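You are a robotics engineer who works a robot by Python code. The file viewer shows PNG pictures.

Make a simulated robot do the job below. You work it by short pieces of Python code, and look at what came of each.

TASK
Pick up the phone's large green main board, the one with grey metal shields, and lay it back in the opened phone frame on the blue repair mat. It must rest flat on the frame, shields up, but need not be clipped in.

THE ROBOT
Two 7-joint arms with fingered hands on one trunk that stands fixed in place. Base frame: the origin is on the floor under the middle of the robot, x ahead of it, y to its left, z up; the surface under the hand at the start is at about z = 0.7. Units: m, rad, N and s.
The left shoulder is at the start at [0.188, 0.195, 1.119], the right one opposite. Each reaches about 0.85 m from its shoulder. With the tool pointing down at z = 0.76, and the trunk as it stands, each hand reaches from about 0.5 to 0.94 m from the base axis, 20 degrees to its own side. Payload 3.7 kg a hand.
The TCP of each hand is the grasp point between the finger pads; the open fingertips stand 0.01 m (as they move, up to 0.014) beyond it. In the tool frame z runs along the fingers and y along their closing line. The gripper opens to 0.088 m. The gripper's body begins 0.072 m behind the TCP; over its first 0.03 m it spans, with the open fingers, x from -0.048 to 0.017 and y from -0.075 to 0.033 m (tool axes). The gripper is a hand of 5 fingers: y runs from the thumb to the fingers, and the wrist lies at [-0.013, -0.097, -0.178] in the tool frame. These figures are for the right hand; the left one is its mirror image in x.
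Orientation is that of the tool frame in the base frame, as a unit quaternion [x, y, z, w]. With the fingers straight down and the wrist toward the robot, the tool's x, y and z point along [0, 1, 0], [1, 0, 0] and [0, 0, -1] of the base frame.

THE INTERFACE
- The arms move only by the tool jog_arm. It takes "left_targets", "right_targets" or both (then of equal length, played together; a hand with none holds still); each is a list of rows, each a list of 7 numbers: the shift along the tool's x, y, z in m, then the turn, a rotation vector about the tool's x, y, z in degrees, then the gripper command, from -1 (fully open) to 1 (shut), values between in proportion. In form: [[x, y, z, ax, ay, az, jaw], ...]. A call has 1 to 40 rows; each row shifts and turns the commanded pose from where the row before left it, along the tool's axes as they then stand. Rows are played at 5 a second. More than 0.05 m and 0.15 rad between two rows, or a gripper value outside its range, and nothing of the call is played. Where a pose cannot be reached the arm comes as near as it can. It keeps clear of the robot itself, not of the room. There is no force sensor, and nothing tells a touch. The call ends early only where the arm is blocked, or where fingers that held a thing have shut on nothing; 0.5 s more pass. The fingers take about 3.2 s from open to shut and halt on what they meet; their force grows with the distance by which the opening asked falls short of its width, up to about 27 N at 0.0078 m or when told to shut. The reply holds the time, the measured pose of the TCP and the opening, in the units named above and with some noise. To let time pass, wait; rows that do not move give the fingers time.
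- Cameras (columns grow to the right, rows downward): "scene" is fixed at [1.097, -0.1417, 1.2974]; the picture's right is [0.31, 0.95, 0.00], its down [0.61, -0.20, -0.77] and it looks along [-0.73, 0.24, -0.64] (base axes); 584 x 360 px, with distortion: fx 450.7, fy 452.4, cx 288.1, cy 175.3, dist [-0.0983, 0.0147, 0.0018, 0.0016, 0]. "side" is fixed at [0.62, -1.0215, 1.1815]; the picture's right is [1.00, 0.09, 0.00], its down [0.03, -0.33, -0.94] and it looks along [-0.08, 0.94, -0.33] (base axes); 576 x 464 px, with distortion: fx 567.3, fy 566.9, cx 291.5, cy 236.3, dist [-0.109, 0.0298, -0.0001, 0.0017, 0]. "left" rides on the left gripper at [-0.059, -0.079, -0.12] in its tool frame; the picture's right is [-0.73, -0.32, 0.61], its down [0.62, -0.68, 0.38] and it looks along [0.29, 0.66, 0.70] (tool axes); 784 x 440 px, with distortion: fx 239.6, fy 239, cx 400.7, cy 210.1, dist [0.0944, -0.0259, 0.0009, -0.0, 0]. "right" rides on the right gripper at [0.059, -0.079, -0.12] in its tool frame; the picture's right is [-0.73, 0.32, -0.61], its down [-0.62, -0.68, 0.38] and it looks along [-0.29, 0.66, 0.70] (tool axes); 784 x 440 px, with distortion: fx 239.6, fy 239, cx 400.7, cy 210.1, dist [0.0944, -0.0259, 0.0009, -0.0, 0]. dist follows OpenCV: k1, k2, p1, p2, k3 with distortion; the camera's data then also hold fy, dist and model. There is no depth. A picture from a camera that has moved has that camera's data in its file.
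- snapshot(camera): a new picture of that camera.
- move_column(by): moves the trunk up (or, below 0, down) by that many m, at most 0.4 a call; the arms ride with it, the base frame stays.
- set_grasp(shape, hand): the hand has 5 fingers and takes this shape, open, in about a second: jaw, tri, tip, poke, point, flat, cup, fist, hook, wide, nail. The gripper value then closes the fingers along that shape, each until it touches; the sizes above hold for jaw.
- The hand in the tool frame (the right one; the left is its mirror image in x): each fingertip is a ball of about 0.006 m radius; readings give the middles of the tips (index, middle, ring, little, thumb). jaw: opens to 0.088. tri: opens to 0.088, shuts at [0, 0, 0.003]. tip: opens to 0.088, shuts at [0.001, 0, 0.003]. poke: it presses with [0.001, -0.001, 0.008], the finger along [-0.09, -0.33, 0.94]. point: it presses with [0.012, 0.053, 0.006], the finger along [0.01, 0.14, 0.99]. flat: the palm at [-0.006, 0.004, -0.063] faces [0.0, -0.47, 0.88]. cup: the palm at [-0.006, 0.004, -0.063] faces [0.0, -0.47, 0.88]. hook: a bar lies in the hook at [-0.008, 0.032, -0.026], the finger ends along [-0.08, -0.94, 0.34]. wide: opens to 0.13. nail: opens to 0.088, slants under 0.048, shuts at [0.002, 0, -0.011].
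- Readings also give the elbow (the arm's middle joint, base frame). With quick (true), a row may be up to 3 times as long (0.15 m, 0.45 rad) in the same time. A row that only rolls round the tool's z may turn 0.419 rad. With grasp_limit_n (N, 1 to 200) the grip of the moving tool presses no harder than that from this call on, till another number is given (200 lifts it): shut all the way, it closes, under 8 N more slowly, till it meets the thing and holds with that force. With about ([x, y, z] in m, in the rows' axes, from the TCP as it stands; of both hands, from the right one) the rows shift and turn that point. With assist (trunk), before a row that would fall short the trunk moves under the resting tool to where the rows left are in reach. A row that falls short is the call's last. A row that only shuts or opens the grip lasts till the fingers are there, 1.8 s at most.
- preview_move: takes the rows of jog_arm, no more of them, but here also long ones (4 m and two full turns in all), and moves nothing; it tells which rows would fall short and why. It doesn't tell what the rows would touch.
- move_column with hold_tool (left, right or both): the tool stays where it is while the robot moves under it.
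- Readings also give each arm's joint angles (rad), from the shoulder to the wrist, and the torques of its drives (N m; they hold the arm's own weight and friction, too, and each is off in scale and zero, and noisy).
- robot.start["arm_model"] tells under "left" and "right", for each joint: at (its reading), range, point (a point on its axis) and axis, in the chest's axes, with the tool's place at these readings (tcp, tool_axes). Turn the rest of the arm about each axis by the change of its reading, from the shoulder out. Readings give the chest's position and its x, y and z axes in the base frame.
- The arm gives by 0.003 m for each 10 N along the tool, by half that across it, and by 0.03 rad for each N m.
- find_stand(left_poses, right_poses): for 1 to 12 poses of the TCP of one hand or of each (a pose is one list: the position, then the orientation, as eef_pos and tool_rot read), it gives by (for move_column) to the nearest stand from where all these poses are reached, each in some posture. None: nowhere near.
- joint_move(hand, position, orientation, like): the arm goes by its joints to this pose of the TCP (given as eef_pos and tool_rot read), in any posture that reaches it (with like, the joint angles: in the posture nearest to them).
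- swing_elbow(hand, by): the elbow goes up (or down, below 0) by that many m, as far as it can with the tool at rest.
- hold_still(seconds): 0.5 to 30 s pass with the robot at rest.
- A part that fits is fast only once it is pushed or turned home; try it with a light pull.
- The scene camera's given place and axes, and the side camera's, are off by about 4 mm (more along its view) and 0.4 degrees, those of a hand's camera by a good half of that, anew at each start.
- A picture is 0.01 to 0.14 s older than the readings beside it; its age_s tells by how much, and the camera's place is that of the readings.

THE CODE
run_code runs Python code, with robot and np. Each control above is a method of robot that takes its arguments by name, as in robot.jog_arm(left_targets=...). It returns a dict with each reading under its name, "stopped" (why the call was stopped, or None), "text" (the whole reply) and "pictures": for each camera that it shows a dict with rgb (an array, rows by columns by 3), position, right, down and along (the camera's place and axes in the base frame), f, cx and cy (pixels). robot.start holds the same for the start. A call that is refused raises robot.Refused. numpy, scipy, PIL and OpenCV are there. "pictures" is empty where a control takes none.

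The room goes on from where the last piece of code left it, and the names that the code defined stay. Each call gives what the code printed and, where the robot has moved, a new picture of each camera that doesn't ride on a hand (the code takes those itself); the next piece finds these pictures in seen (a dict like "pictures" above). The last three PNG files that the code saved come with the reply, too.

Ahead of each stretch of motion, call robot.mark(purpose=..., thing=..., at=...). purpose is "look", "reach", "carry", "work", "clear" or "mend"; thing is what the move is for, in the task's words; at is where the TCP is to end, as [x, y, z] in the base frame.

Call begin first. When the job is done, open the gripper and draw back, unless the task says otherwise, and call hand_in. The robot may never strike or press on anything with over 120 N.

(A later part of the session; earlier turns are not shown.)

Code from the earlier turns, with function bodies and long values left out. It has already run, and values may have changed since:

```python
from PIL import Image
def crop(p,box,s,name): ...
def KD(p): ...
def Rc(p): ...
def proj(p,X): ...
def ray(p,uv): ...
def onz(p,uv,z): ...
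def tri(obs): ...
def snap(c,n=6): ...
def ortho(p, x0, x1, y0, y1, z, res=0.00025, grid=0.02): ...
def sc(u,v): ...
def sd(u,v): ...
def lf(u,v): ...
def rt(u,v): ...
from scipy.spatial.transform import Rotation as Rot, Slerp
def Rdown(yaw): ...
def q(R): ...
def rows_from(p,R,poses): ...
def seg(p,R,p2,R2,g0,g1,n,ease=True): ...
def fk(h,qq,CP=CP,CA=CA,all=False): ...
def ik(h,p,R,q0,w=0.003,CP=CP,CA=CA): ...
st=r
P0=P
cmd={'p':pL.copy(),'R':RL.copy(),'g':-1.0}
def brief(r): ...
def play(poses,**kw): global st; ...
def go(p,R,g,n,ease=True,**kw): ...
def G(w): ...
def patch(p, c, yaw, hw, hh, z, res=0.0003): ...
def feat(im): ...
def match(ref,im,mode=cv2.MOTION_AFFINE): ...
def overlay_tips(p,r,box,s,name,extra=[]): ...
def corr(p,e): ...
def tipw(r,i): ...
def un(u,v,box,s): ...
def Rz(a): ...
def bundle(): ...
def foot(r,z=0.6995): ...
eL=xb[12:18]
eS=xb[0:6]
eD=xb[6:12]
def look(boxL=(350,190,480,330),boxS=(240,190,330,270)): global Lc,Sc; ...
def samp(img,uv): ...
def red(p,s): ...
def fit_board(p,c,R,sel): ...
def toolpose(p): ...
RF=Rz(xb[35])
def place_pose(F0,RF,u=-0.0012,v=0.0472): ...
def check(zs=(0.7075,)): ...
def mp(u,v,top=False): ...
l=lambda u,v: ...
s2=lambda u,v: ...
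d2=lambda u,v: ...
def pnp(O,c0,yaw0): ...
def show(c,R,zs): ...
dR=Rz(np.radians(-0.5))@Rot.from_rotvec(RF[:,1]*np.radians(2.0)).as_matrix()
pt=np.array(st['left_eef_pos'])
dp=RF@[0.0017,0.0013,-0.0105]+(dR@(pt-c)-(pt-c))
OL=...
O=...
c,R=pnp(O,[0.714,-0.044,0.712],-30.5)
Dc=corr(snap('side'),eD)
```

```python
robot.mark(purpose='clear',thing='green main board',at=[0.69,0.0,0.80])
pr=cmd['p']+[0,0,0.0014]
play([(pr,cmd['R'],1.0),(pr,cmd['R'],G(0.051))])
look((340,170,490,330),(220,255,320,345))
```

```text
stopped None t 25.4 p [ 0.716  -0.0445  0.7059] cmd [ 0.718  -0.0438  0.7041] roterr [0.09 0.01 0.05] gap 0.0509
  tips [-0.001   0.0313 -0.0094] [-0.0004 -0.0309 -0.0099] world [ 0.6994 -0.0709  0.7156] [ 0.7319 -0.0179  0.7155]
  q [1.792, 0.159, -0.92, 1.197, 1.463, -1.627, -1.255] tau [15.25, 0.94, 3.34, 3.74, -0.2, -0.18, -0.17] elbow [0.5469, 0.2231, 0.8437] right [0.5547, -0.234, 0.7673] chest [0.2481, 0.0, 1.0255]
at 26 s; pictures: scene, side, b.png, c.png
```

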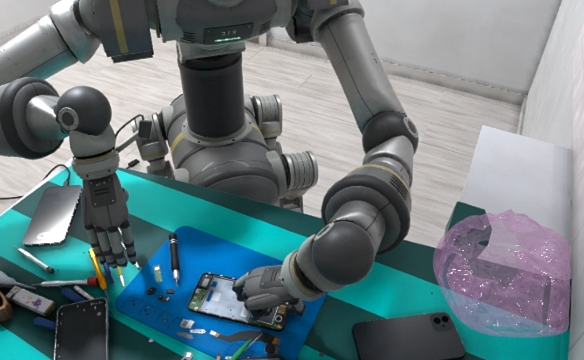

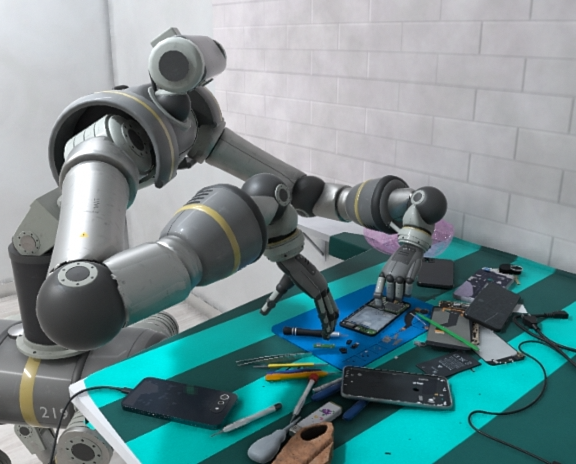

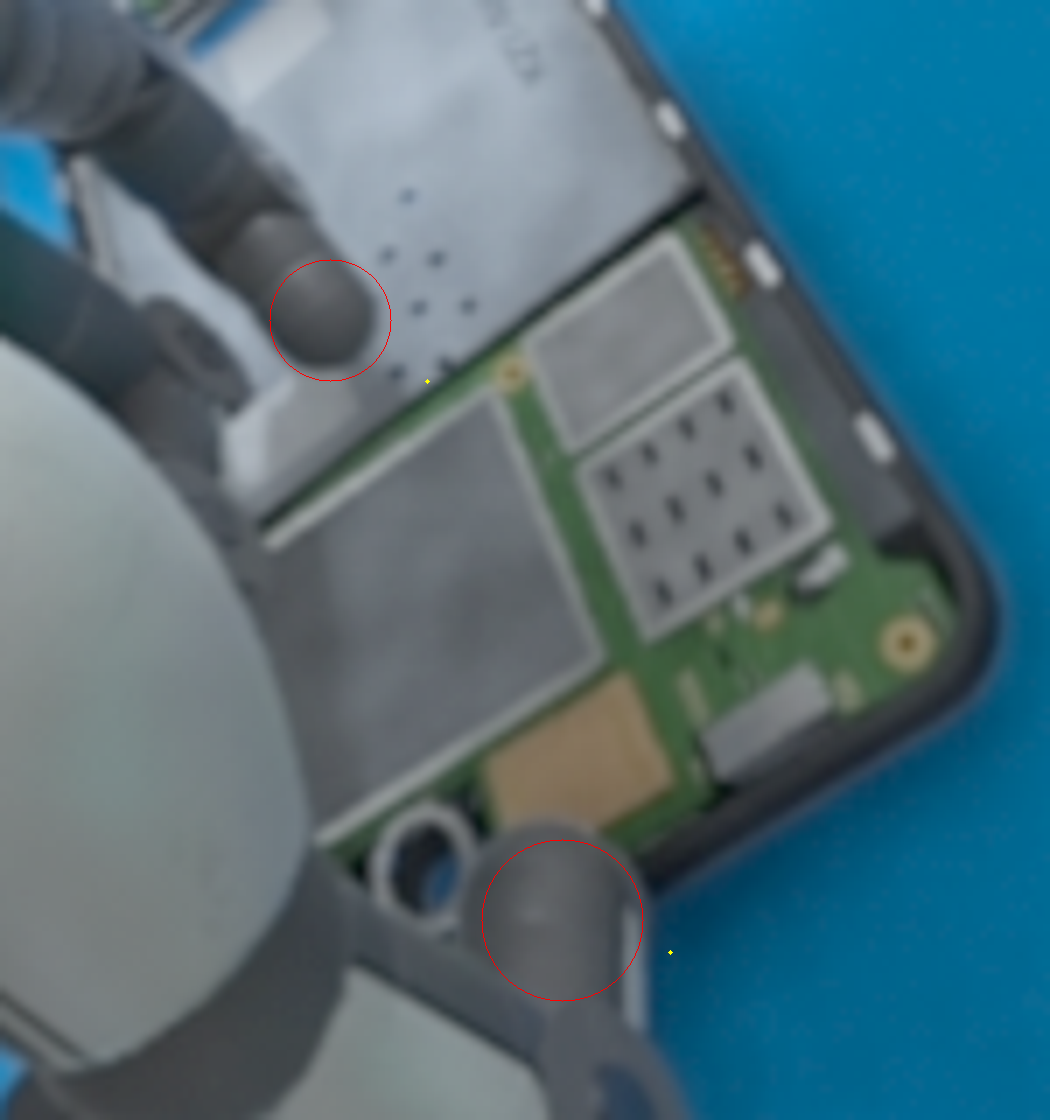

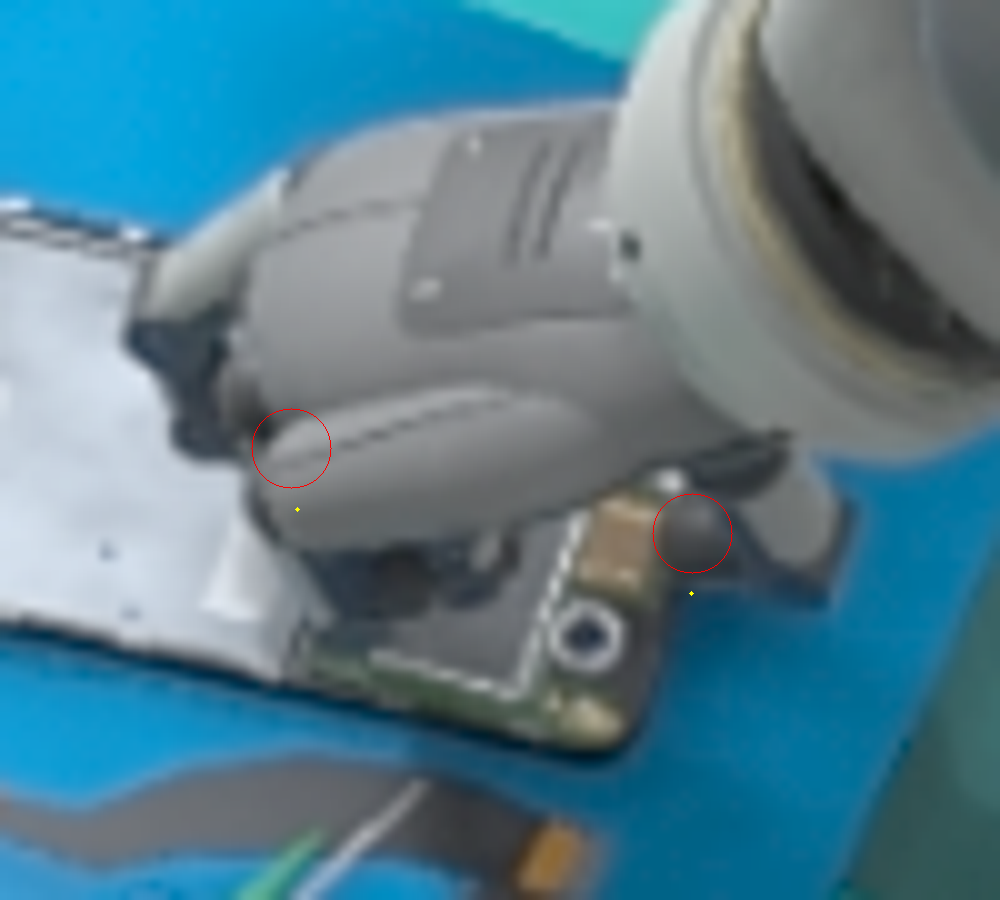

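```python
robot.mark(purpose='clear',thing='green main board',at=[0.70,-0.01,0.85])
p_=cmd['p'].copy(); R_=cmd['R']; g=G(0.051)
path=[(p_+[0,0,dz],R_,gg) for dz,gg in ((0.003,g),(0.008,g),(0.016,g),(0.027,g),(0.04,G(0.058)),(0.052,G(0.066)),(0.06,G(0.074)))]
play(path)
Lc=corr(snap('left'),eL); Sc=corr(snap('scene'),eS); Dc=corr(snap('side'),eD)
crop(Lc,(380,190,520,340),7,'b.png'); crop(Sc,(220,255,320,345),10,'c.png'); crop(Dc,(330,260,430,345),9,'a.png')
```

```text
stopped None t 27.5 p [ 0.717  -0.044   0.7666] cmd [ 0.718  -0.0438  0.7641] roterr [ 0.07 -0.1   0.16] gap 0.0714
  tips [-0.0007  0.0424  0.0026] [-0.0004 -0.0429  0.0023] world [ 0.6944 -0.0799  0.7645] [ 0.7387 -0.007   0.7639]
  q [1.901, 0.192, -0.958, 1.257, 1.578, -1.651, -1.159] tau [16.98, -0.5, 5.35, 4.01, 0.59, 0.06, -0.17] elbow [0.5643, 0.239, 0.8757] right [0.5551, -0.2339, 0.7673] chest [0.2483, 0.0006, 1.0272]
at 27 s; pictures: scene, side, b.png, c.png, a.png
```

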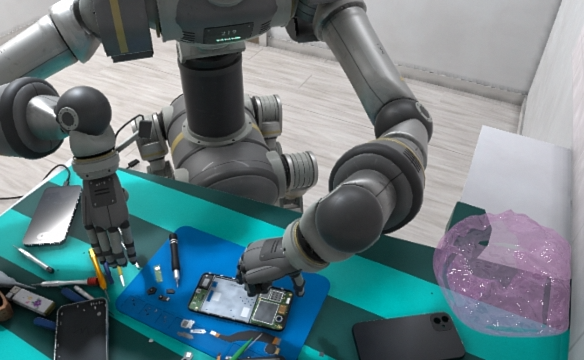

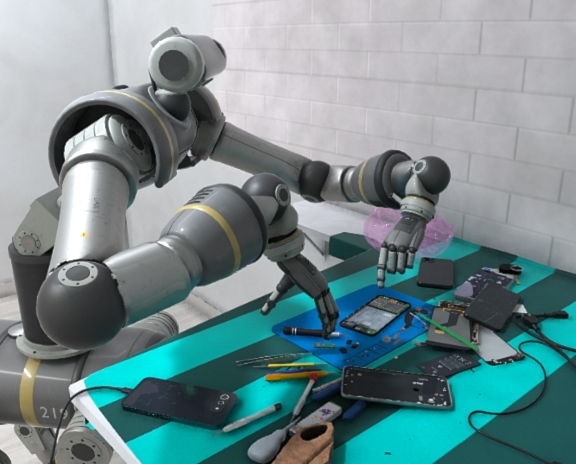

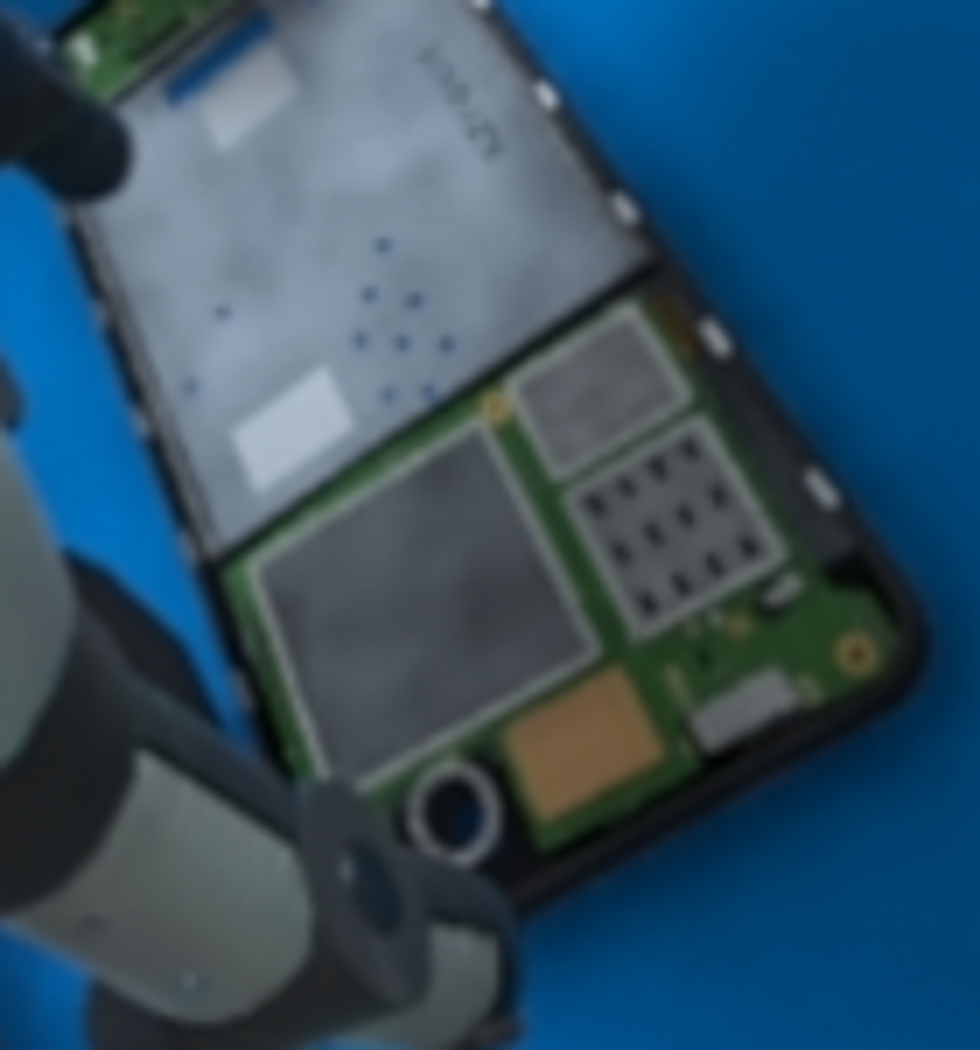

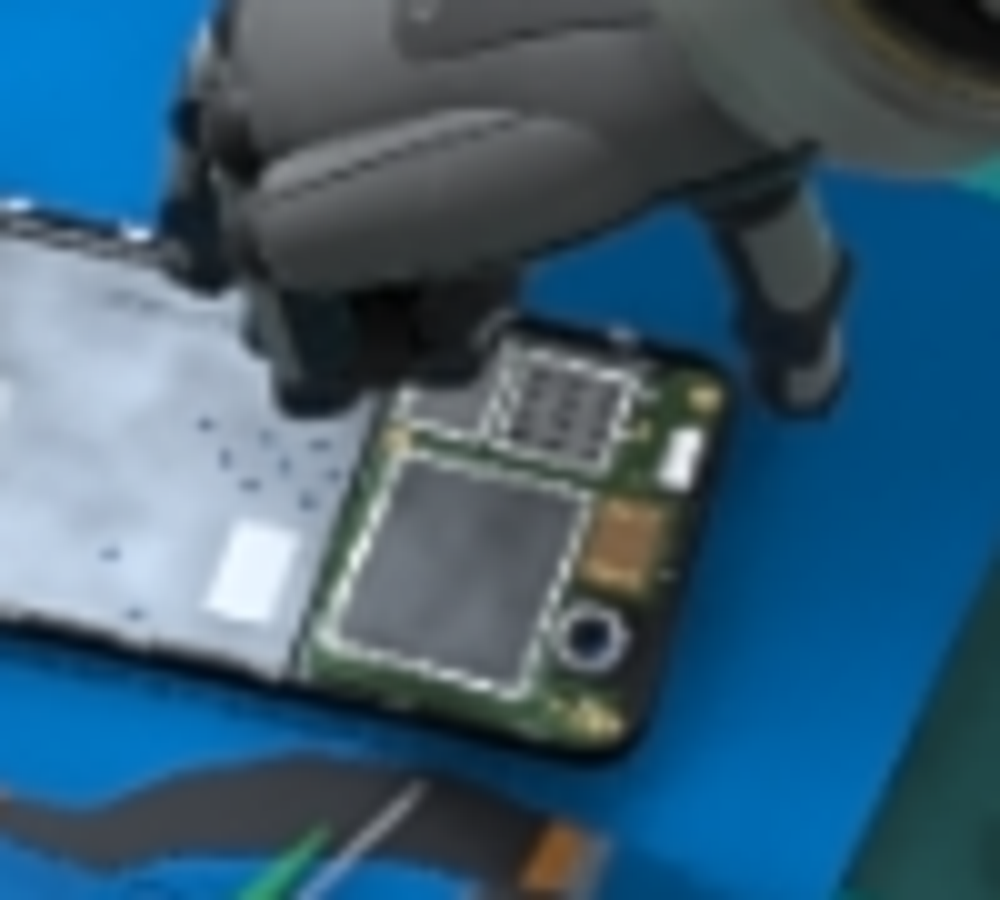

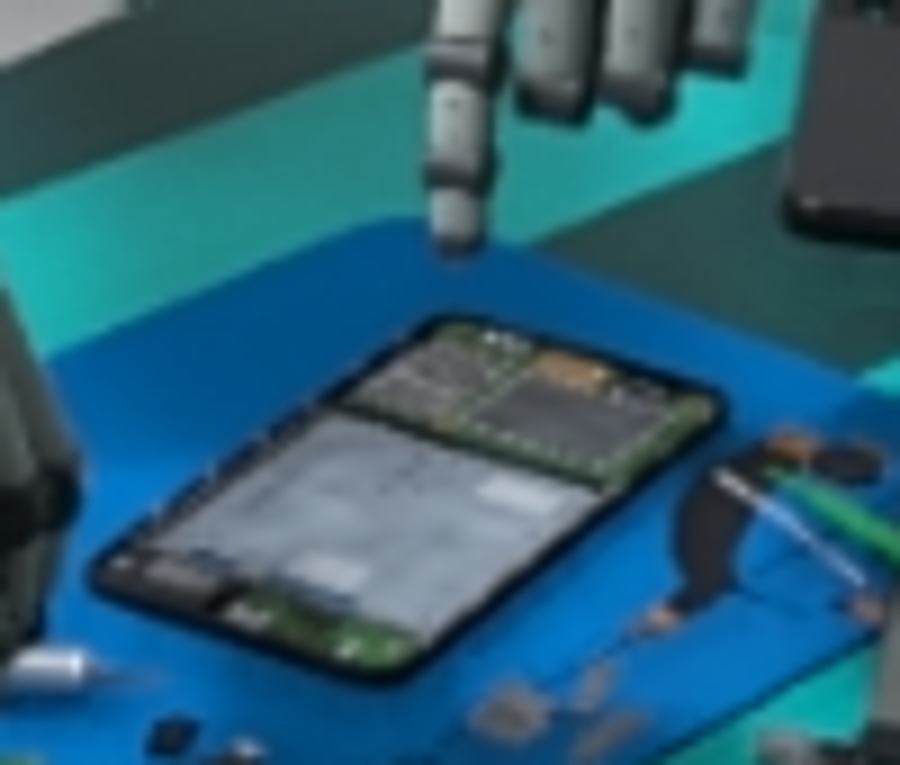

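```python
l=lambda u,v: un(u,v,(380,190),7)
O=[(Lc,mp(106,68),l(857,653)),(Lc,mp(298,495),l(494,406)),(Lc,mp(560,131),l(453,813)),(Lc,mp(140,212,1),l(750,548)),(Lc,mp(258,335,1),l(595,504)),(Lc,mp(137,332,1),l(690,450)),(Lc,mp(262,214,1),l(647,604)),(Lc,mp(330,192,1),l(603,652)),(Lc,mp(688,508,1),l(244,566)),
(Sc,mp(106,68),s2(705,394)),(Sc,mp(298,495),s2(396,438)),(Sc,mp(560,131),s2(590,636)),(Sc,mp(690,212,1),s2(520,694)),(Sc,mp(682,502,1),s2(325,637)),(Dc,mp(398,125,1),d2(571,368)),(Dc,mp(682,502,1),d2(603,468))]
c,R=pnp(O,[0.716,-0.043,0.707],-31)
tilt=np.degrees(np.arccos(R[2,2])); print('tilt',tilt)
if tilt<3:
    path=seg(cmd['p'],cmd['R'],np.array([0.66,0.06,0.86]),Rdown(-95),cmd['g'],-1,8)
    pv=robot.preview_move(left_targets=rows_from(cmd['p'],cmd['R'],path))['text']; print(pv)
    if pv.startswith('every'):
        robot.mark(purpose='clear',thing='green main board',at=[0.66,0.06,0.86])
        play(path)
        Sf=snap('scene'); crop(Sf,(160,200,340,350),6,'a.png')
        Image.fromarray(np.vstack([P0['scene']['rgb'][150:],Sf['rgb'][150:]])).resize((1168,840),Image.BICUBIC).save('b.png')
```

```text
[ 0.7169 -0.0422  0.7088] [ -0.9   1.1 -32.8] rms 0.44 in frame [-0.0004  0.0495  0.0037]
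tilt 1.398334079916044
every row is in reach
left fingertips at the last pose, as now bent (base frame): [[0.657, 0.018, 0.858], [0.668, 0.062, 0.901], [0.682, 0.063, 0.908], [0.692, 0.063, 0.913], [0.664, 0.102, 0.858]]
stopped None t 29.5 p [0.6601 0.0603 0.8625] cmd [0.66 0.06 0.86] roterr [ 0.21 -0.47  0.04] gap 0.0846
  tips [-0.0001  0.0483  0.0023] [ 0.0002 -0.0505  0.0014] world [0.6557 0.0122 0.86  ] [0.6647 0.1106 0.8613]
  q [1.829, 0.586, -0.738, 1.892, 1.607, -1.613, -0.529] tau [14.61, 1.89, 5.46, 2.66, 0.46, 0.18, -0.18] elbow [0.5172, 0.3641, 0.8803] right [0.5551, -0.234, 0.7671] chest [0.2484, 0.0005, 1.0272]
at 29 s; pictures: scene, side, a.png, b.png
```

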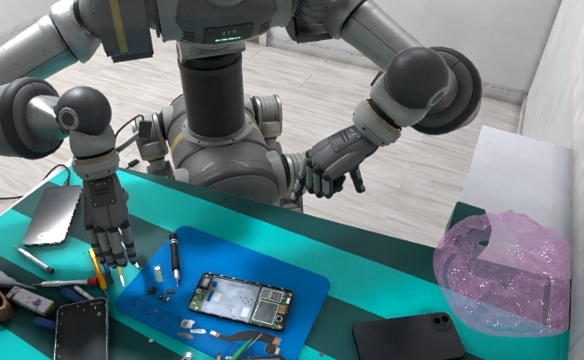

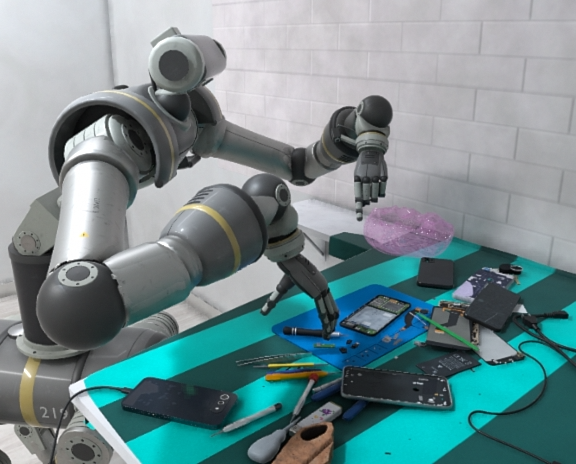

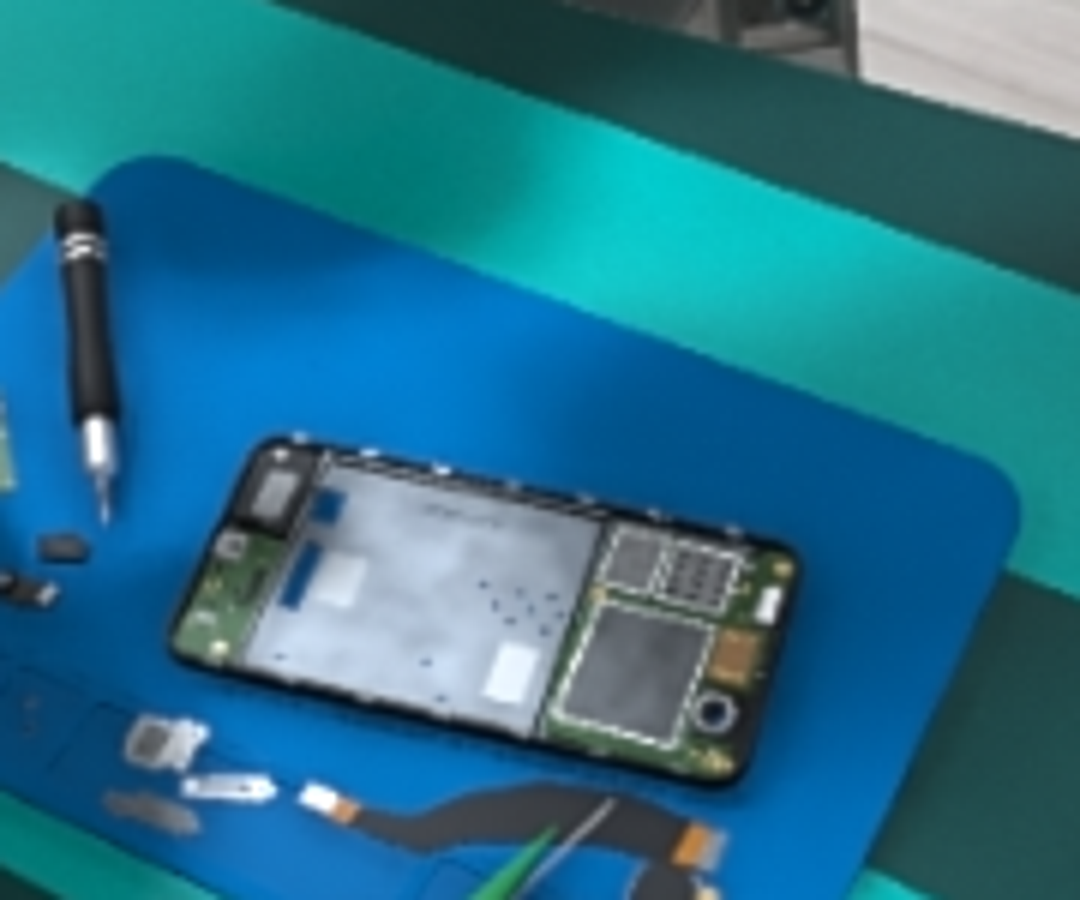

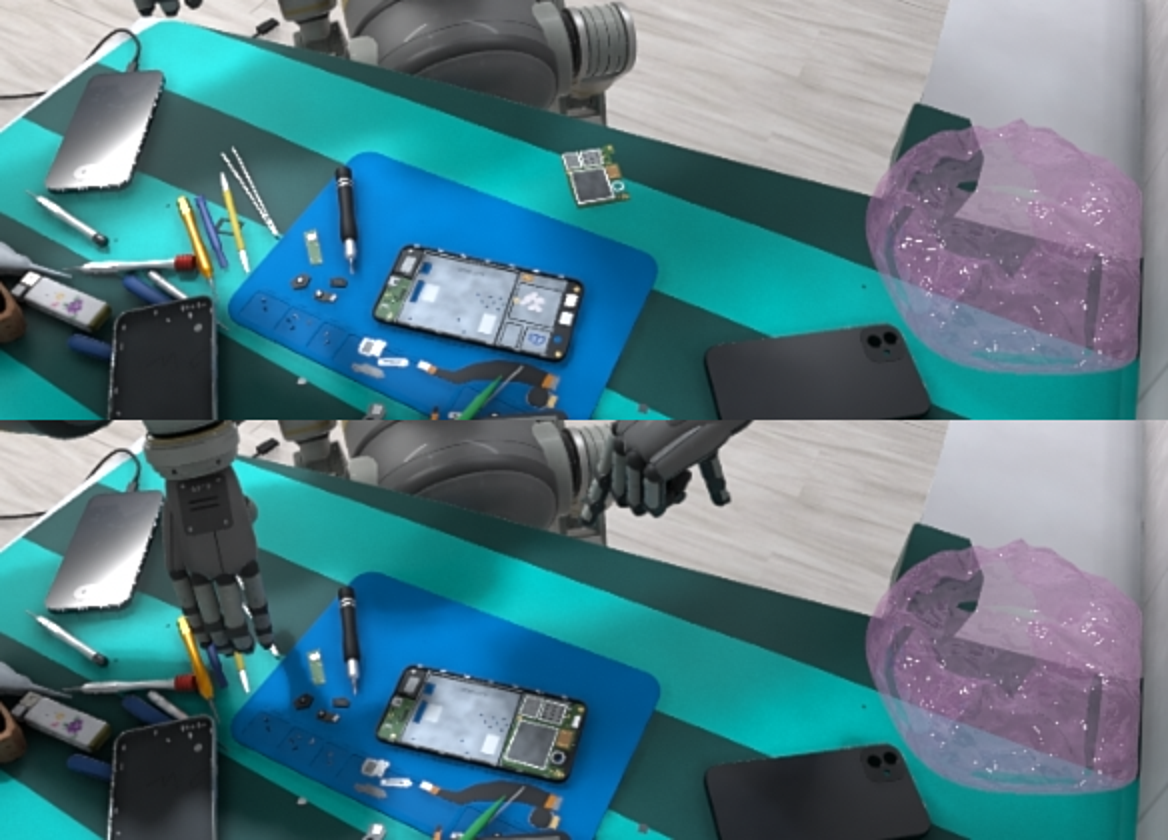

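Request:
hand_in()

```text
Handed in.
```

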